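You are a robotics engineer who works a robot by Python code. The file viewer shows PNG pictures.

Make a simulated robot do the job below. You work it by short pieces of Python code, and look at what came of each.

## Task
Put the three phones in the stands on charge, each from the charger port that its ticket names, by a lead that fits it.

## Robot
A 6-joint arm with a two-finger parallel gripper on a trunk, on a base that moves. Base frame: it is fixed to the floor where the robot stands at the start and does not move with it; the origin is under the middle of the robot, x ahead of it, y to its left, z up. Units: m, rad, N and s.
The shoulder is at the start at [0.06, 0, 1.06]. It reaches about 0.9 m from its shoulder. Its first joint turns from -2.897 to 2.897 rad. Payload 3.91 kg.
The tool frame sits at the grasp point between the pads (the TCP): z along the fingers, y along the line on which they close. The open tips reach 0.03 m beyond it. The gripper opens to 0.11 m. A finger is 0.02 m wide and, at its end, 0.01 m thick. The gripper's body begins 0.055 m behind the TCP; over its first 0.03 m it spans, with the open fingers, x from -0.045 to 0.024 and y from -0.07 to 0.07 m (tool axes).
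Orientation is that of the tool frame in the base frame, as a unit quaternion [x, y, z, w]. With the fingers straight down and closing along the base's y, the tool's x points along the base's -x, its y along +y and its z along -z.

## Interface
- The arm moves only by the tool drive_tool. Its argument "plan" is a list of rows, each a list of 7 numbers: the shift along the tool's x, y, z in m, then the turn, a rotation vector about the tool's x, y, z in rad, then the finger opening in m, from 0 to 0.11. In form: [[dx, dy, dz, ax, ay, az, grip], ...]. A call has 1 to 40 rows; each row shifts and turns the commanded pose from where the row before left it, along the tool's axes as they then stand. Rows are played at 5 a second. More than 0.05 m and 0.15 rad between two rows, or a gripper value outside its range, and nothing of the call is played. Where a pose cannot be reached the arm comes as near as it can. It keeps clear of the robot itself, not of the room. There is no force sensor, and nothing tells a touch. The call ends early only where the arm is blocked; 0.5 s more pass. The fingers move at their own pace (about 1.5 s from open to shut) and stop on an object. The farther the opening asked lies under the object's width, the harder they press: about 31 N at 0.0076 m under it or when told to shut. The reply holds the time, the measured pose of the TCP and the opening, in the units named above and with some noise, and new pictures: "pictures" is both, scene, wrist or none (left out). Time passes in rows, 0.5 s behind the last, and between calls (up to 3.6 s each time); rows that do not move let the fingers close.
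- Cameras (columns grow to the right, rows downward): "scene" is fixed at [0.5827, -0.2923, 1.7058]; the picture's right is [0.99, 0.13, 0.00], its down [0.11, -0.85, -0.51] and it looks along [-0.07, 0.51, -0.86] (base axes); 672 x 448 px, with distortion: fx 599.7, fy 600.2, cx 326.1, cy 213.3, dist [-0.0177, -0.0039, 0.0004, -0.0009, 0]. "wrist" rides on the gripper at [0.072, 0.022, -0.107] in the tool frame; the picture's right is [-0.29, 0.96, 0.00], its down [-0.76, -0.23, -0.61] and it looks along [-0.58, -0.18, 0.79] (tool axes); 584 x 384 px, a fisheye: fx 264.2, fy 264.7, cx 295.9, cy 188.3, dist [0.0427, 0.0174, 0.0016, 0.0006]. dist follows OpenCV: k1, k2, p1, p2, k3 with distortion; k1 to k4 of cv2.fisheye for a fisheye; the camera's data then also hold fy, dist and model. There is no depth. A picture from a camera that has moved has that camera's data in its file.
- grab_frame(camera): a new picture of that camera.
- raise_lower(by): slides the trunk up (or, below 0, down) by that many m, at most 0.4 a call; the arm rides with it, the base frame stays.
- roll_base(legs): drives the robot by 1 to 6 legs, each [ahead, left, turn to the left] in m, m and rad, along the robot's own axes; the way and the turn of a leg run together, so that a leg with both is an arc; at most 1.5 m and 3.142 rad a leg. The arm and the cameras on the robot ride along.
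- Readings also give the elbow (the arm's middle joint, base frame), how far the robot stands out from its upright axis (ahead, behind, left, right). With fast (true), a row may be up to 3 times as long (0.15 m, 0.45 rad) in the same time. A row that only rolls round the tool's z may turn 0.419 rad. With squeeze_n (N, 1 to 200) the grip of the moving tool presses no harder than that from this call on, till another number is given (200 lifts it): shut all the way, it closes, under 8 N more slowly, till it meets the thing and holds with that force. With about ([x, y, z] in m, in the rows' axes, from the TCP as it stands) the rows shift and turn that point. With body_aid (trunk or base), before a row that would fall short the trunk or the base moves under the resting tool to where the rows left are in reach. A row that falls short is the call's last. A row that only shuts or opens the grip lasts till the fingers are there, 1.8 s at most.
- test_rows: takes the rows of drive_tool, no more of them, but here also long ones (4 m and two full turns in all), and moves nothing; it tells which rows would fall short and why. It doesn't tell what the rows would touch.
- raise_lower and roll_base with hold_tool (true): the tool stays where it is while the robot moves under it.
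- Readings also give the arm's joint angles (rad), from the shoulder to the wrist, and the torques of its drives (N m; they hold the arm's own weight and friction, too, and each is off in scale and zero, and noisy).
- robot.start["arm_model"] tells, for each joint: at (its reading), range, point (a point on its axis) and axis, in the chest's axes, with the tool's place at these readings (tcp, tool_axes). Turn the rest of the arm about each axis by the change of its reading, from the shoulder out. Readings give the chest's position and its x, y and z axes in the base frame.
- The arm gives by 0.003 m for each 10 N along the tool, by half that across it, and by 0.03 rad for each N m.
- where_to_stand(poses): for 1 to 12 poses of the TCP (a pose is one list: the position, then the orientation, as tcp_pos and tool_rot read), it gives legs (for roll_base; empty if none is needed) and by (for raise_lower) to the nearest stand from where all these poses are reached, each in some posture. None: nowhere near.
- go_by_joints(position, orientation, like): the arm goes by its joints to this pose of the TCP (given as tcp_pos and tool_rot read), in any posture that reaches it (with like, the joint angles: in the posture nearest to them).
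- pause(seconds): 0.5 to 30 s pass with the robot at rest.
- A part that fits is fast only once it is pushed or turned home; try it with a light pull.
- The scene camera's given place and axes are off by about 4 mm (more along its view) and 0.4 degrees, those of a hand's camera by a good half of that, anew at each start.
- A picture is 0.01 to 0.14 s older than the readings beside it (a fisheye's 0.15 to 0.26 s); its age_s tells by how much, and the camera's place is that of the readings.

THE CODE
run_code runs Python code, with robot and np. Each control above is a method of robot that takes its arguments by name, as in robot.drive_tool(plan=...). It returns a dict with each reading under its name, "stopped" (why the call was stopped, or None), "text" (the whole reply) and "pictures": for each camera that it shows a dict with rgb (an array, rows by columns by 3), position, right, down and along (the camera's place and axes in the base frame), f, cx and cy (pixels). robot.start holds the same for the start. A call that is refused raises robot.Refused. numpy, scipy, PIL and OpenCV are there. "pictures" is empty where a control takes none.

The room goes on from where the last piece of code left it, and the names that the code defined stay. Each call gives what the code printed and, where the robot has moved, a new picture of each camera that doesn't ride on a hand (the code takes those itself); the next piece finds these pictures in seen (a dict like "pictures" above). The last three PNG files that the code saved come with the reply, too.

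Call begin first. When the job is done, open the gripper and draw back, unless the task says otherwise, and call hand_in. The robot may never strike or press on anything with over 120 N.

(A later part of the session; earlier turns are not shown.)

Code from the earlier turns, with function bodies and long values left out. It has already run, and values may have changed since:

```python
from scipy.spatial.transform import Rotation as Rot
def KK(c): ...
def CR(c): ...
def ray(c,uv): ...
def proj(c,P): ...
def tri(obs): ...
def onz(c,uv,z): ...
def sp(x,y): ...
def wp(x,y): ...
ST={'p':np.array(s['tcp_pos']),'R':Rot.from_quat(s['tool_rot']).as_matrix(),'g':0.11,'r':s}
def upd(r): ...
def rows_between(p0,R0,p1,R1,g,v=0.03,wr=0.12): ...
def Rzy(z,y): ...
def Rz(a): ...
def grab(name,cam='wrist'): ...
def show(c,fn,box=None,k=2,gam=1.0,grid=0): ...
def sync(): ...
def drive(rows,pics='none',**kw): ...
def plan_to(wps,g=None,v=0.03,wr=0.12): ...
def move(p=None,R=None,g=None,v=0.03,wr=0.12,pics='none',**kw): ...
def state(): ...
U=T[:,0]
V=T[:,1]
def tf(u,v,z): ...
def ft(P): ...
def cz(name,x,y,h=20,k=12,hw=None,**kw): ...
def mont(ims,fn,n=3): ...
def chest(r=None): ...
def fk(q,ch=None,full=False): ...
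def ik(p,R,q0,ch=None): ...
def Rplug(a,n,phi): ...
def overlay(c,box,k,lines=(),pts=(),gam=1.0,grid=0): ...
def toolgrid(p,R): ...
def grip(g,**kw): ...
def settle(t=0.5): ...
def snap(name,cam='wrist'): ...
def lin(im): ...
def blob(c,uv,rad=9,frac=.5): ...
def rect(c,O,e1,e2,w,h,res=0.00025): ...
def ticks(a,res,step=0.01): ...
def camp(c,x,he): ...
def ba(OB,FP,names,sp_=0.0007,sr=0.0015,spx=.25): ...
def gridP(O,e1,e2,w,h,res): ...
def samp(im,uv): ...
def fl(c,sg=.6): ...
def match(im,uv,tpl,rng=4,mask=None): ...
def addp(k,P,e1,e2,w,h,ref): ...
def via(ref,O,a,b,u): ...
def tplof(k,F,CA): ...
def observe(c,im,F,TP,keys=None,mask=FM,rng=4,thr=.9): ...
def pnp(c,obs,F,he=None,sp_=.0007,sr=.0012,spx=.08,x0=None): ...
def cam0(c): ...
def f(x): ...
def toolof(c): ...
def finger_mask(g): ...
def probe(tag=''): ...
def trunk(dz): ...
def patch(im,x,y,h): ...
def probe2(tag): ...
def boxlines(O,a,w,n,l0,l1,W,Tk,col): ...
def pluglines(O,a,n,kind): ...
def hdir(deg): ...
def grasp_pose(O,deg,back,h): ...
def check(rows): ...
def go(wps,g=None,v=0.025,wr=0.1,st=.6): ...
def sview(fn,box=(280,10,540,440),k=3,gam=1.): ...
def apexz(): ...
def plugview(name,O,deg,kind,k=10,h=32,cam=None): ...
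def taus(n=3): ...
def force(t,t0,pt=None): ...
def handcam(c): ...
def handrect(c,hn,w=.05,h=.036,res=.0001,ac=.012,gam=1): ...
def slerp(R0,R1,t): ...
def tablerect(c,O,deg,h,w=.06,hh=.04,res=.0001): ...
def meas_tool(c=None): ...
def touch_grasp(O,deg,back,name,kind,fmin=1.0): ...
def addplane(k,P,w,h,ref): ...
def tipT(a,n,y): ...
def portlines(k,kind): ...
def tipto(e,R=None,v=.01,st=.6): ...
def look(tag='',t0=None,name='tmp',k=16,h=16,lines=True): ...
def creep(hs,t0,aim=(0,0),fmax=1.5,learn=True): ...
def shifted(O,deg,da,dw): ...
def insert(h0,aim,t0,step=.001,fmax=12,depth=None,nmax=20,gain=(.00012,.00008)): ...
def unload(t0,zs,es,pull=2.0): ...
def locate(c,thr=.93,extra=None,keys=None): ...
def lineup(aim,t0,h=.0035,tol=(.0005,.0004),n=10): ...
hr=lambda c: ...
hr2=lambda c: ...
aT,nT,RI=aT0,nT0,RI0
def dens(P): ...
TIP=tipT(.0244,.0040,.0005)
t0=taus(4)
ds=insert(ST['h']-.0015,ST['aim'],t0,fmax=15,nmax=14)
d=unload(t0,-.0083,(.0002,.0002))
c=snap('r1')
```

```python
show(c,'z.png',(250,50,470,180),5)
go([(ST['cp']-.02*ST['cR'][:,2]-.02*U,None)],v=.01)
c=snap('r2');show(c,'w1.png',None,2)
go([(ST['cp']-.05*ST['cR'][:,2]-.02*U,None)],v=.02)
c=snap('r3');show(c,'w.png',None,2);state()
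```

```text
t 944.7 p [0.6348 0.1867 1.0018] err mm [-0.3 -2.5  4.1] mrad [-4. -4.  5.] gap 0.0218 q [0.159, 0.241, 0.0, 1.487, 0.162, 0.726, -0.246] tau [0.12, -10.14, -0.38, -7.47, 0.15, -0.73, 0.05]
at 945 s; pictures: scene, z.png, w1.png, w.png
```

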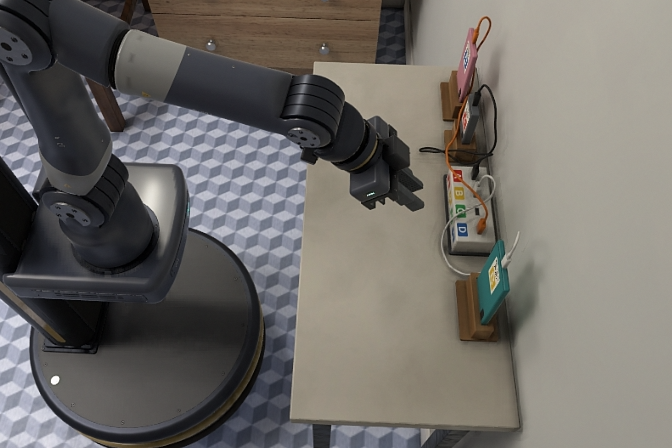

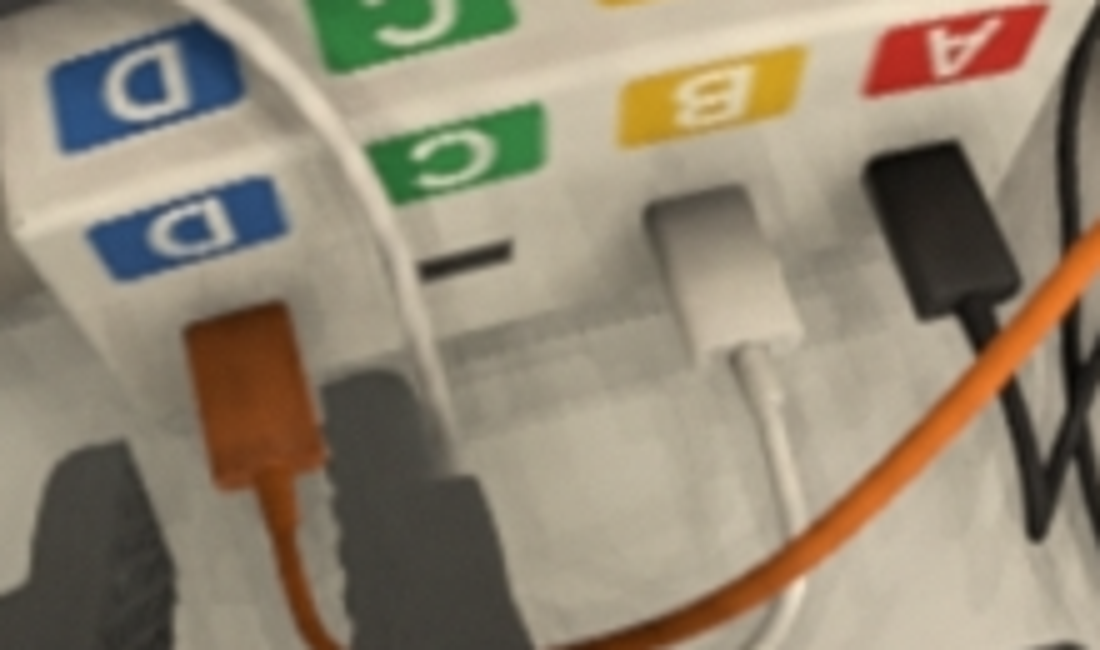

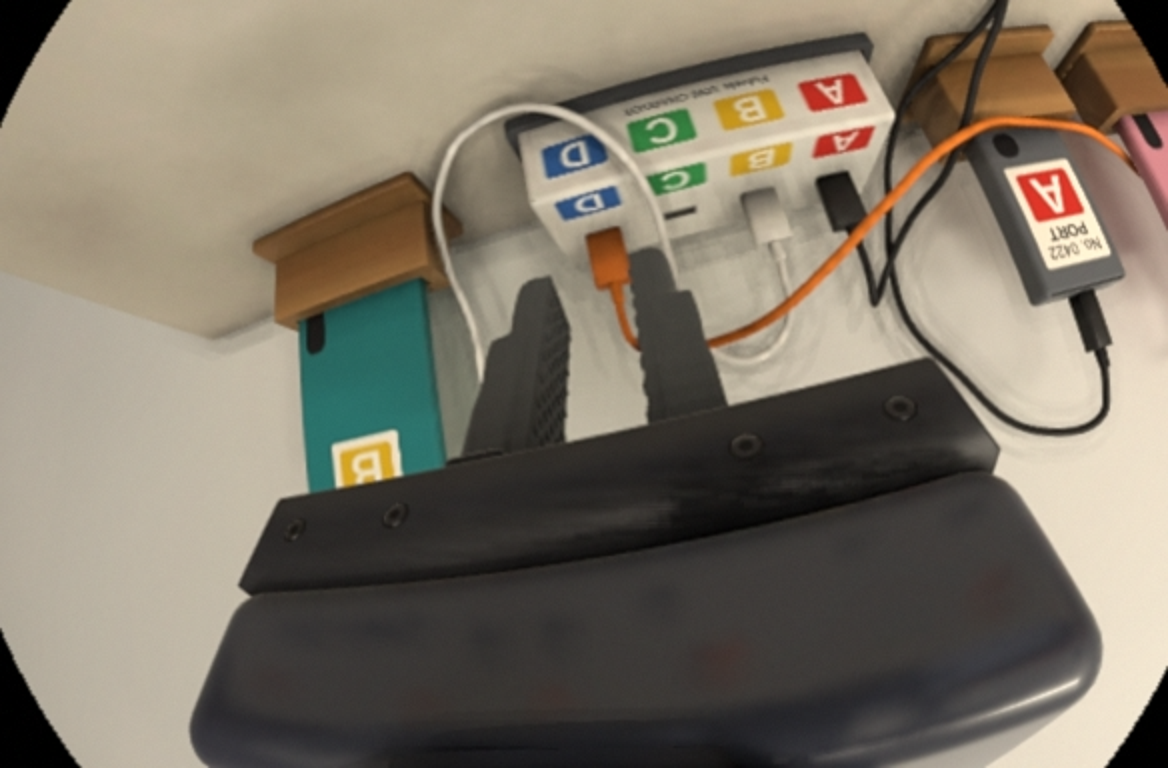

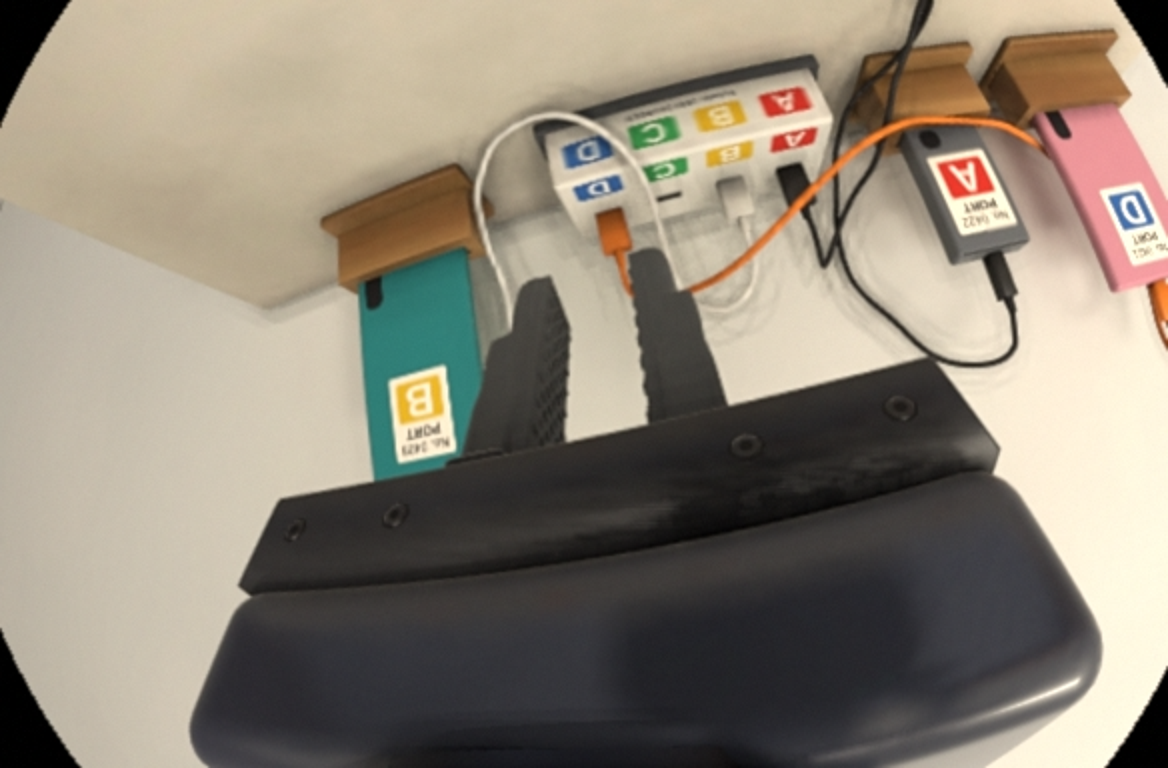

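```python
print(np.round(ft(RI[:,2]),2),np.round(ft(ST['cp']),3))
Rv=Rot.from_rotvec(-V*np.radians(12)).as_matrix()@RI
print(np.round(ft(Rv[:,2]),2))
ims=[];CS={}
go([(tf(.64,.13,1.06),Rv)],g=.09,v=.03)
for nm,v_ in[('teal',.02),('grey',.31),('pink',.41)]:
    go([(tf(.65,v_,1.06),Rv)],v=.035)
    c=snap('f'+nm);CS[nm]=c;show(c,nm+'.png',None,2)
state()
```

```text
[ 0.64 -0.   -0.77] [0.65  0.127 0.998]
[ 0.79 -0.   -0.62]
t 954.0 p [0.6095 0.4663 1.0621] err mm [ 1.8 -4.1  2.1] mrad [-3. -3.  2.] gap 0.0895 q [-0.56, 0.302, 0.0, 1.323, -0.627, 0.792, 0.831] tau [0.02, -11.53, -0.49, -7.26, -0.45, -0.62, -0.01]
at 954 s; pictures: scene, teal.png, grey.png, pink.png
```

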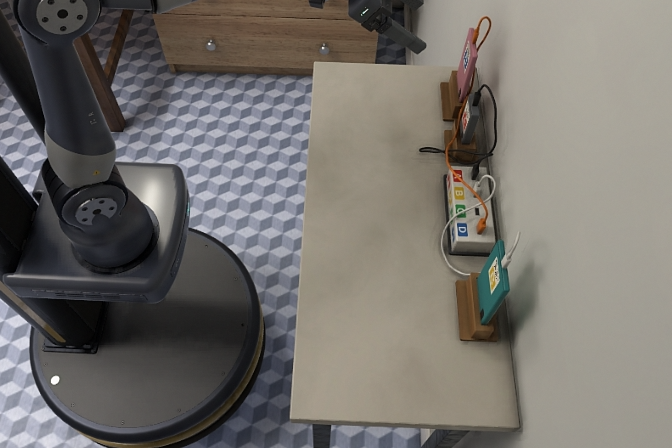

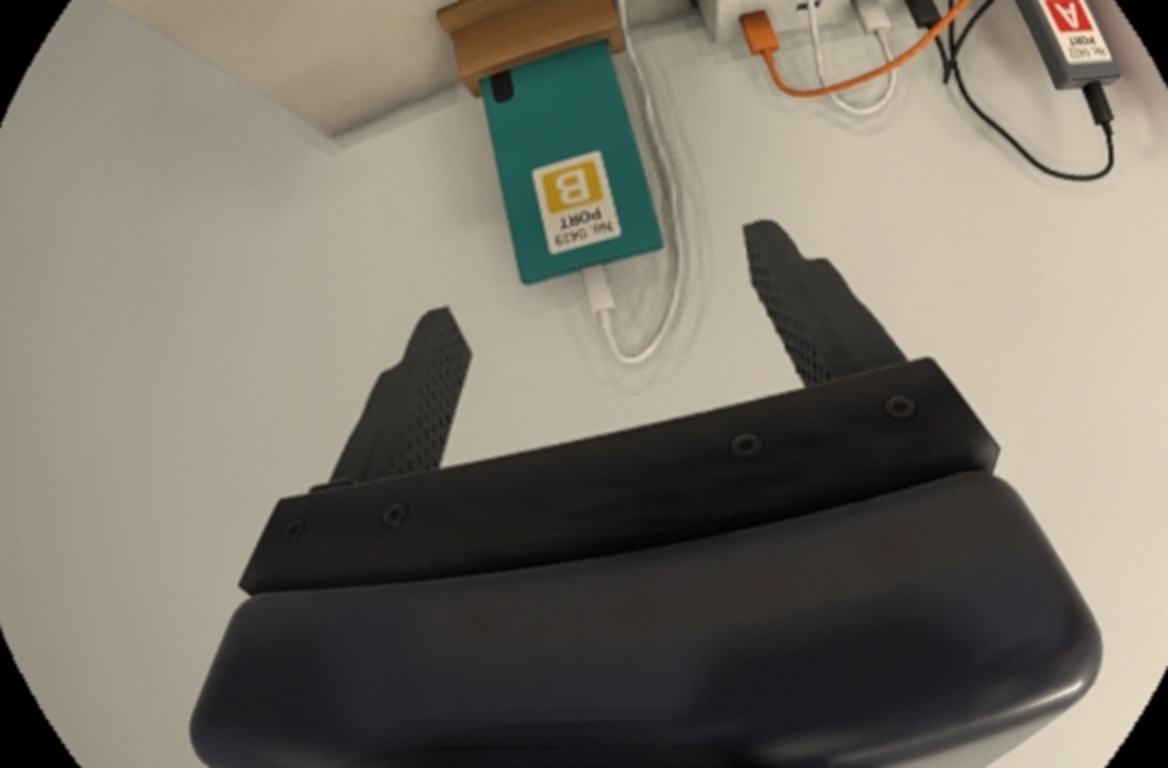

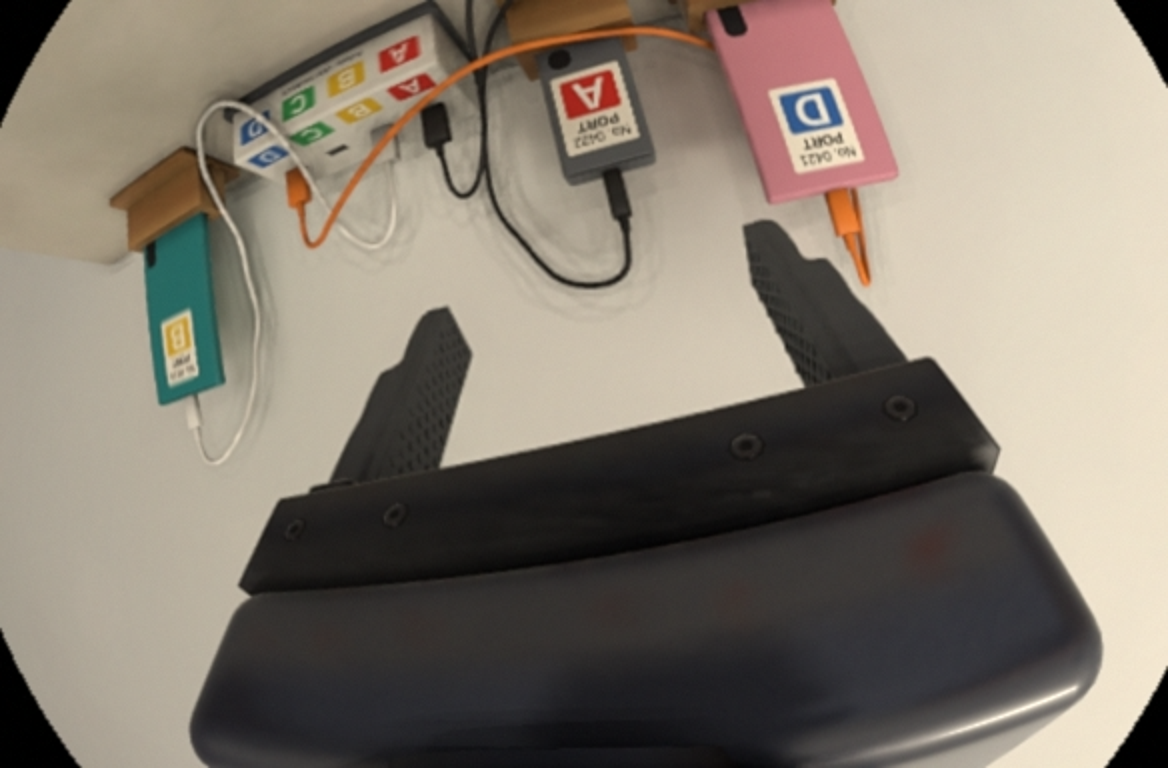

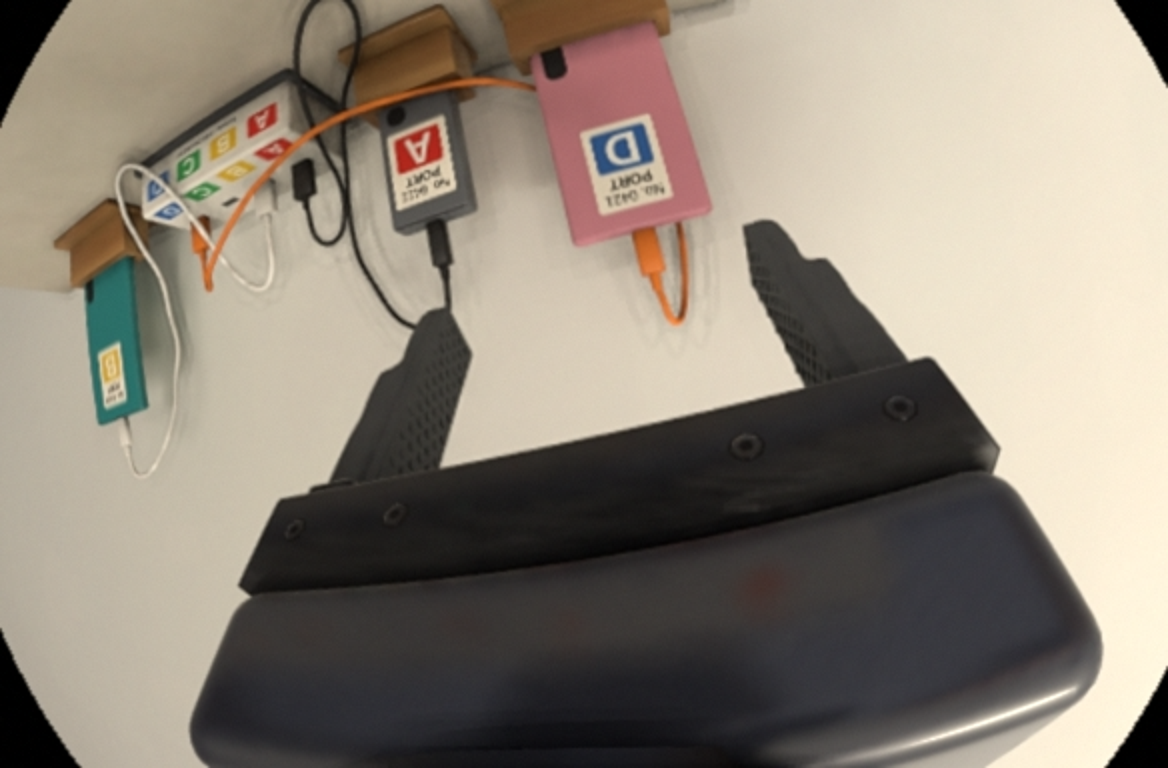

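```python
ims=[show(CS['teal'],None,(268,112,328,172),8),show(CS['grey'],None,(275,62,335,122),8),show(CS['pink'],None,(292,92,352,152),8)]
mont(ims,'z.png',3)
go([(tf(.56,.25,1.12),RI)],g=.11,v=.035)
settle(4);state()
c=snap('fin');show(c,'w.png',None,2)
sview('a.png')
```

```text
t 961.0 p [0.536  0.2993 1.1196] err mm [ 2.5 -3.2 -0.4] mrad [-9. -2.  5.] gap 0.1097 q [-0.208, -0.024, 0.0, 1.403, -0.154, 1.077, 0.222] tau [0.19, -5.8, -0.27, -7.77, -0.18, -0.73, 0.04]
at 961 s; pictures: scene, z.png, w.png, a.png
```

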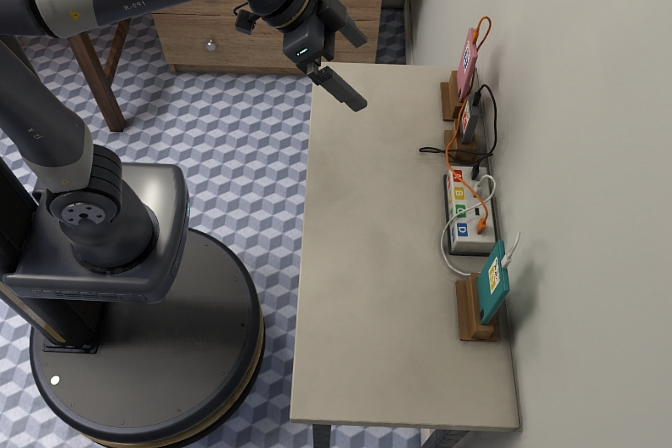

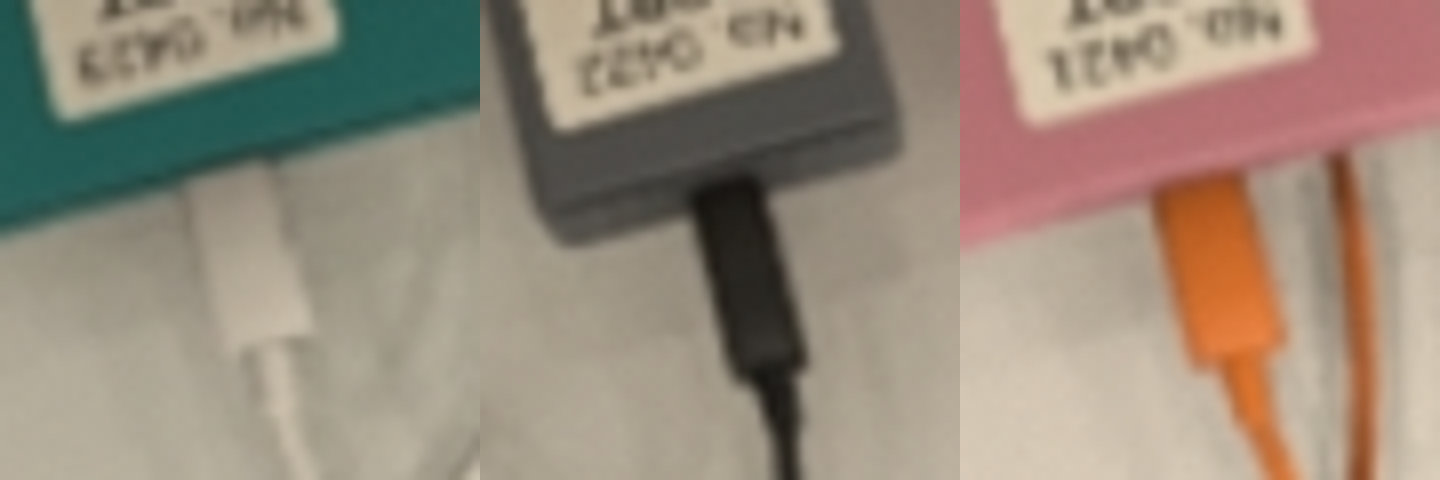

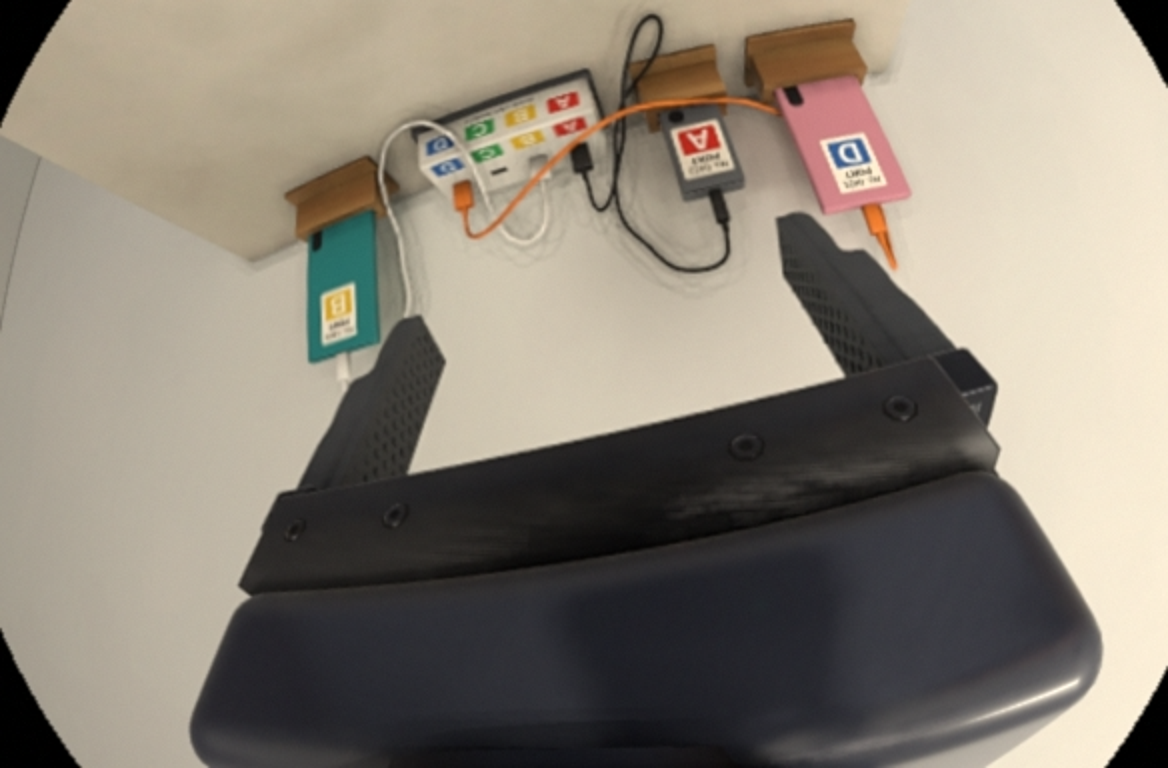

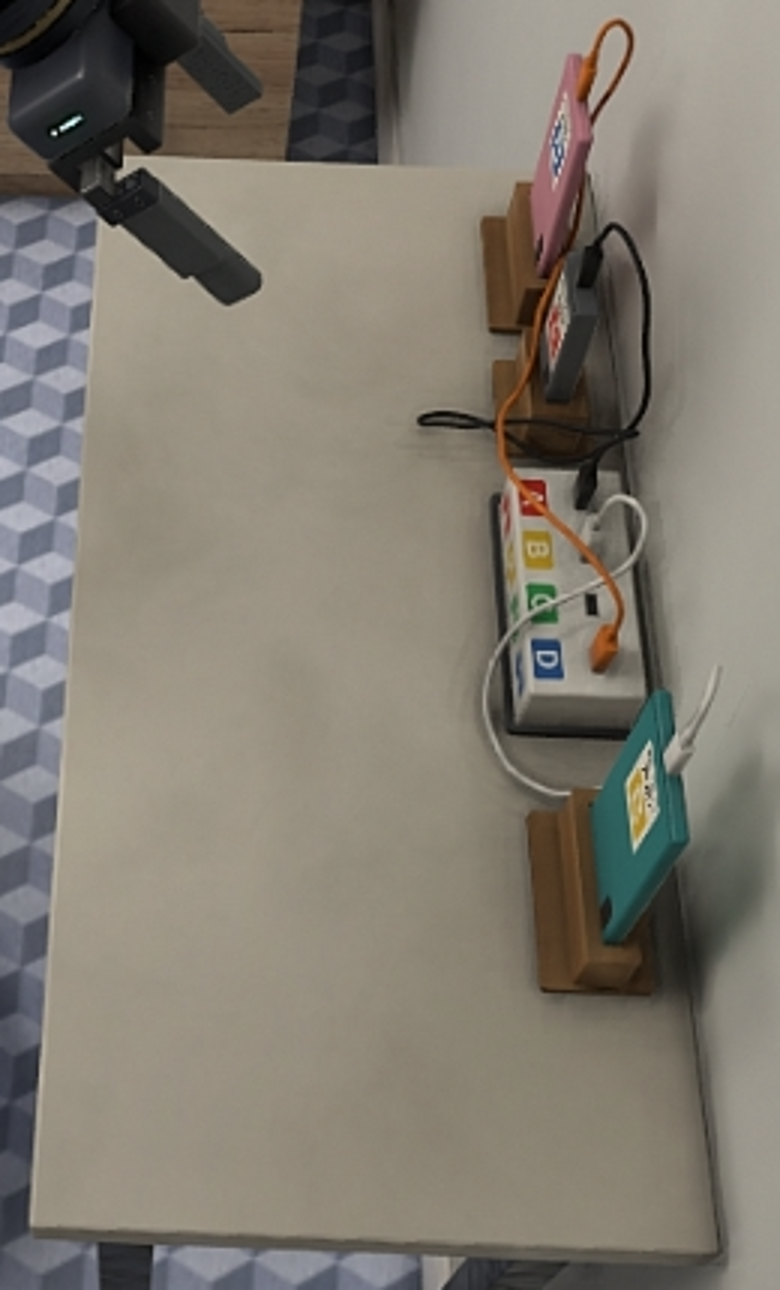

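Request:
hand_in()

```text
Handed in.
```

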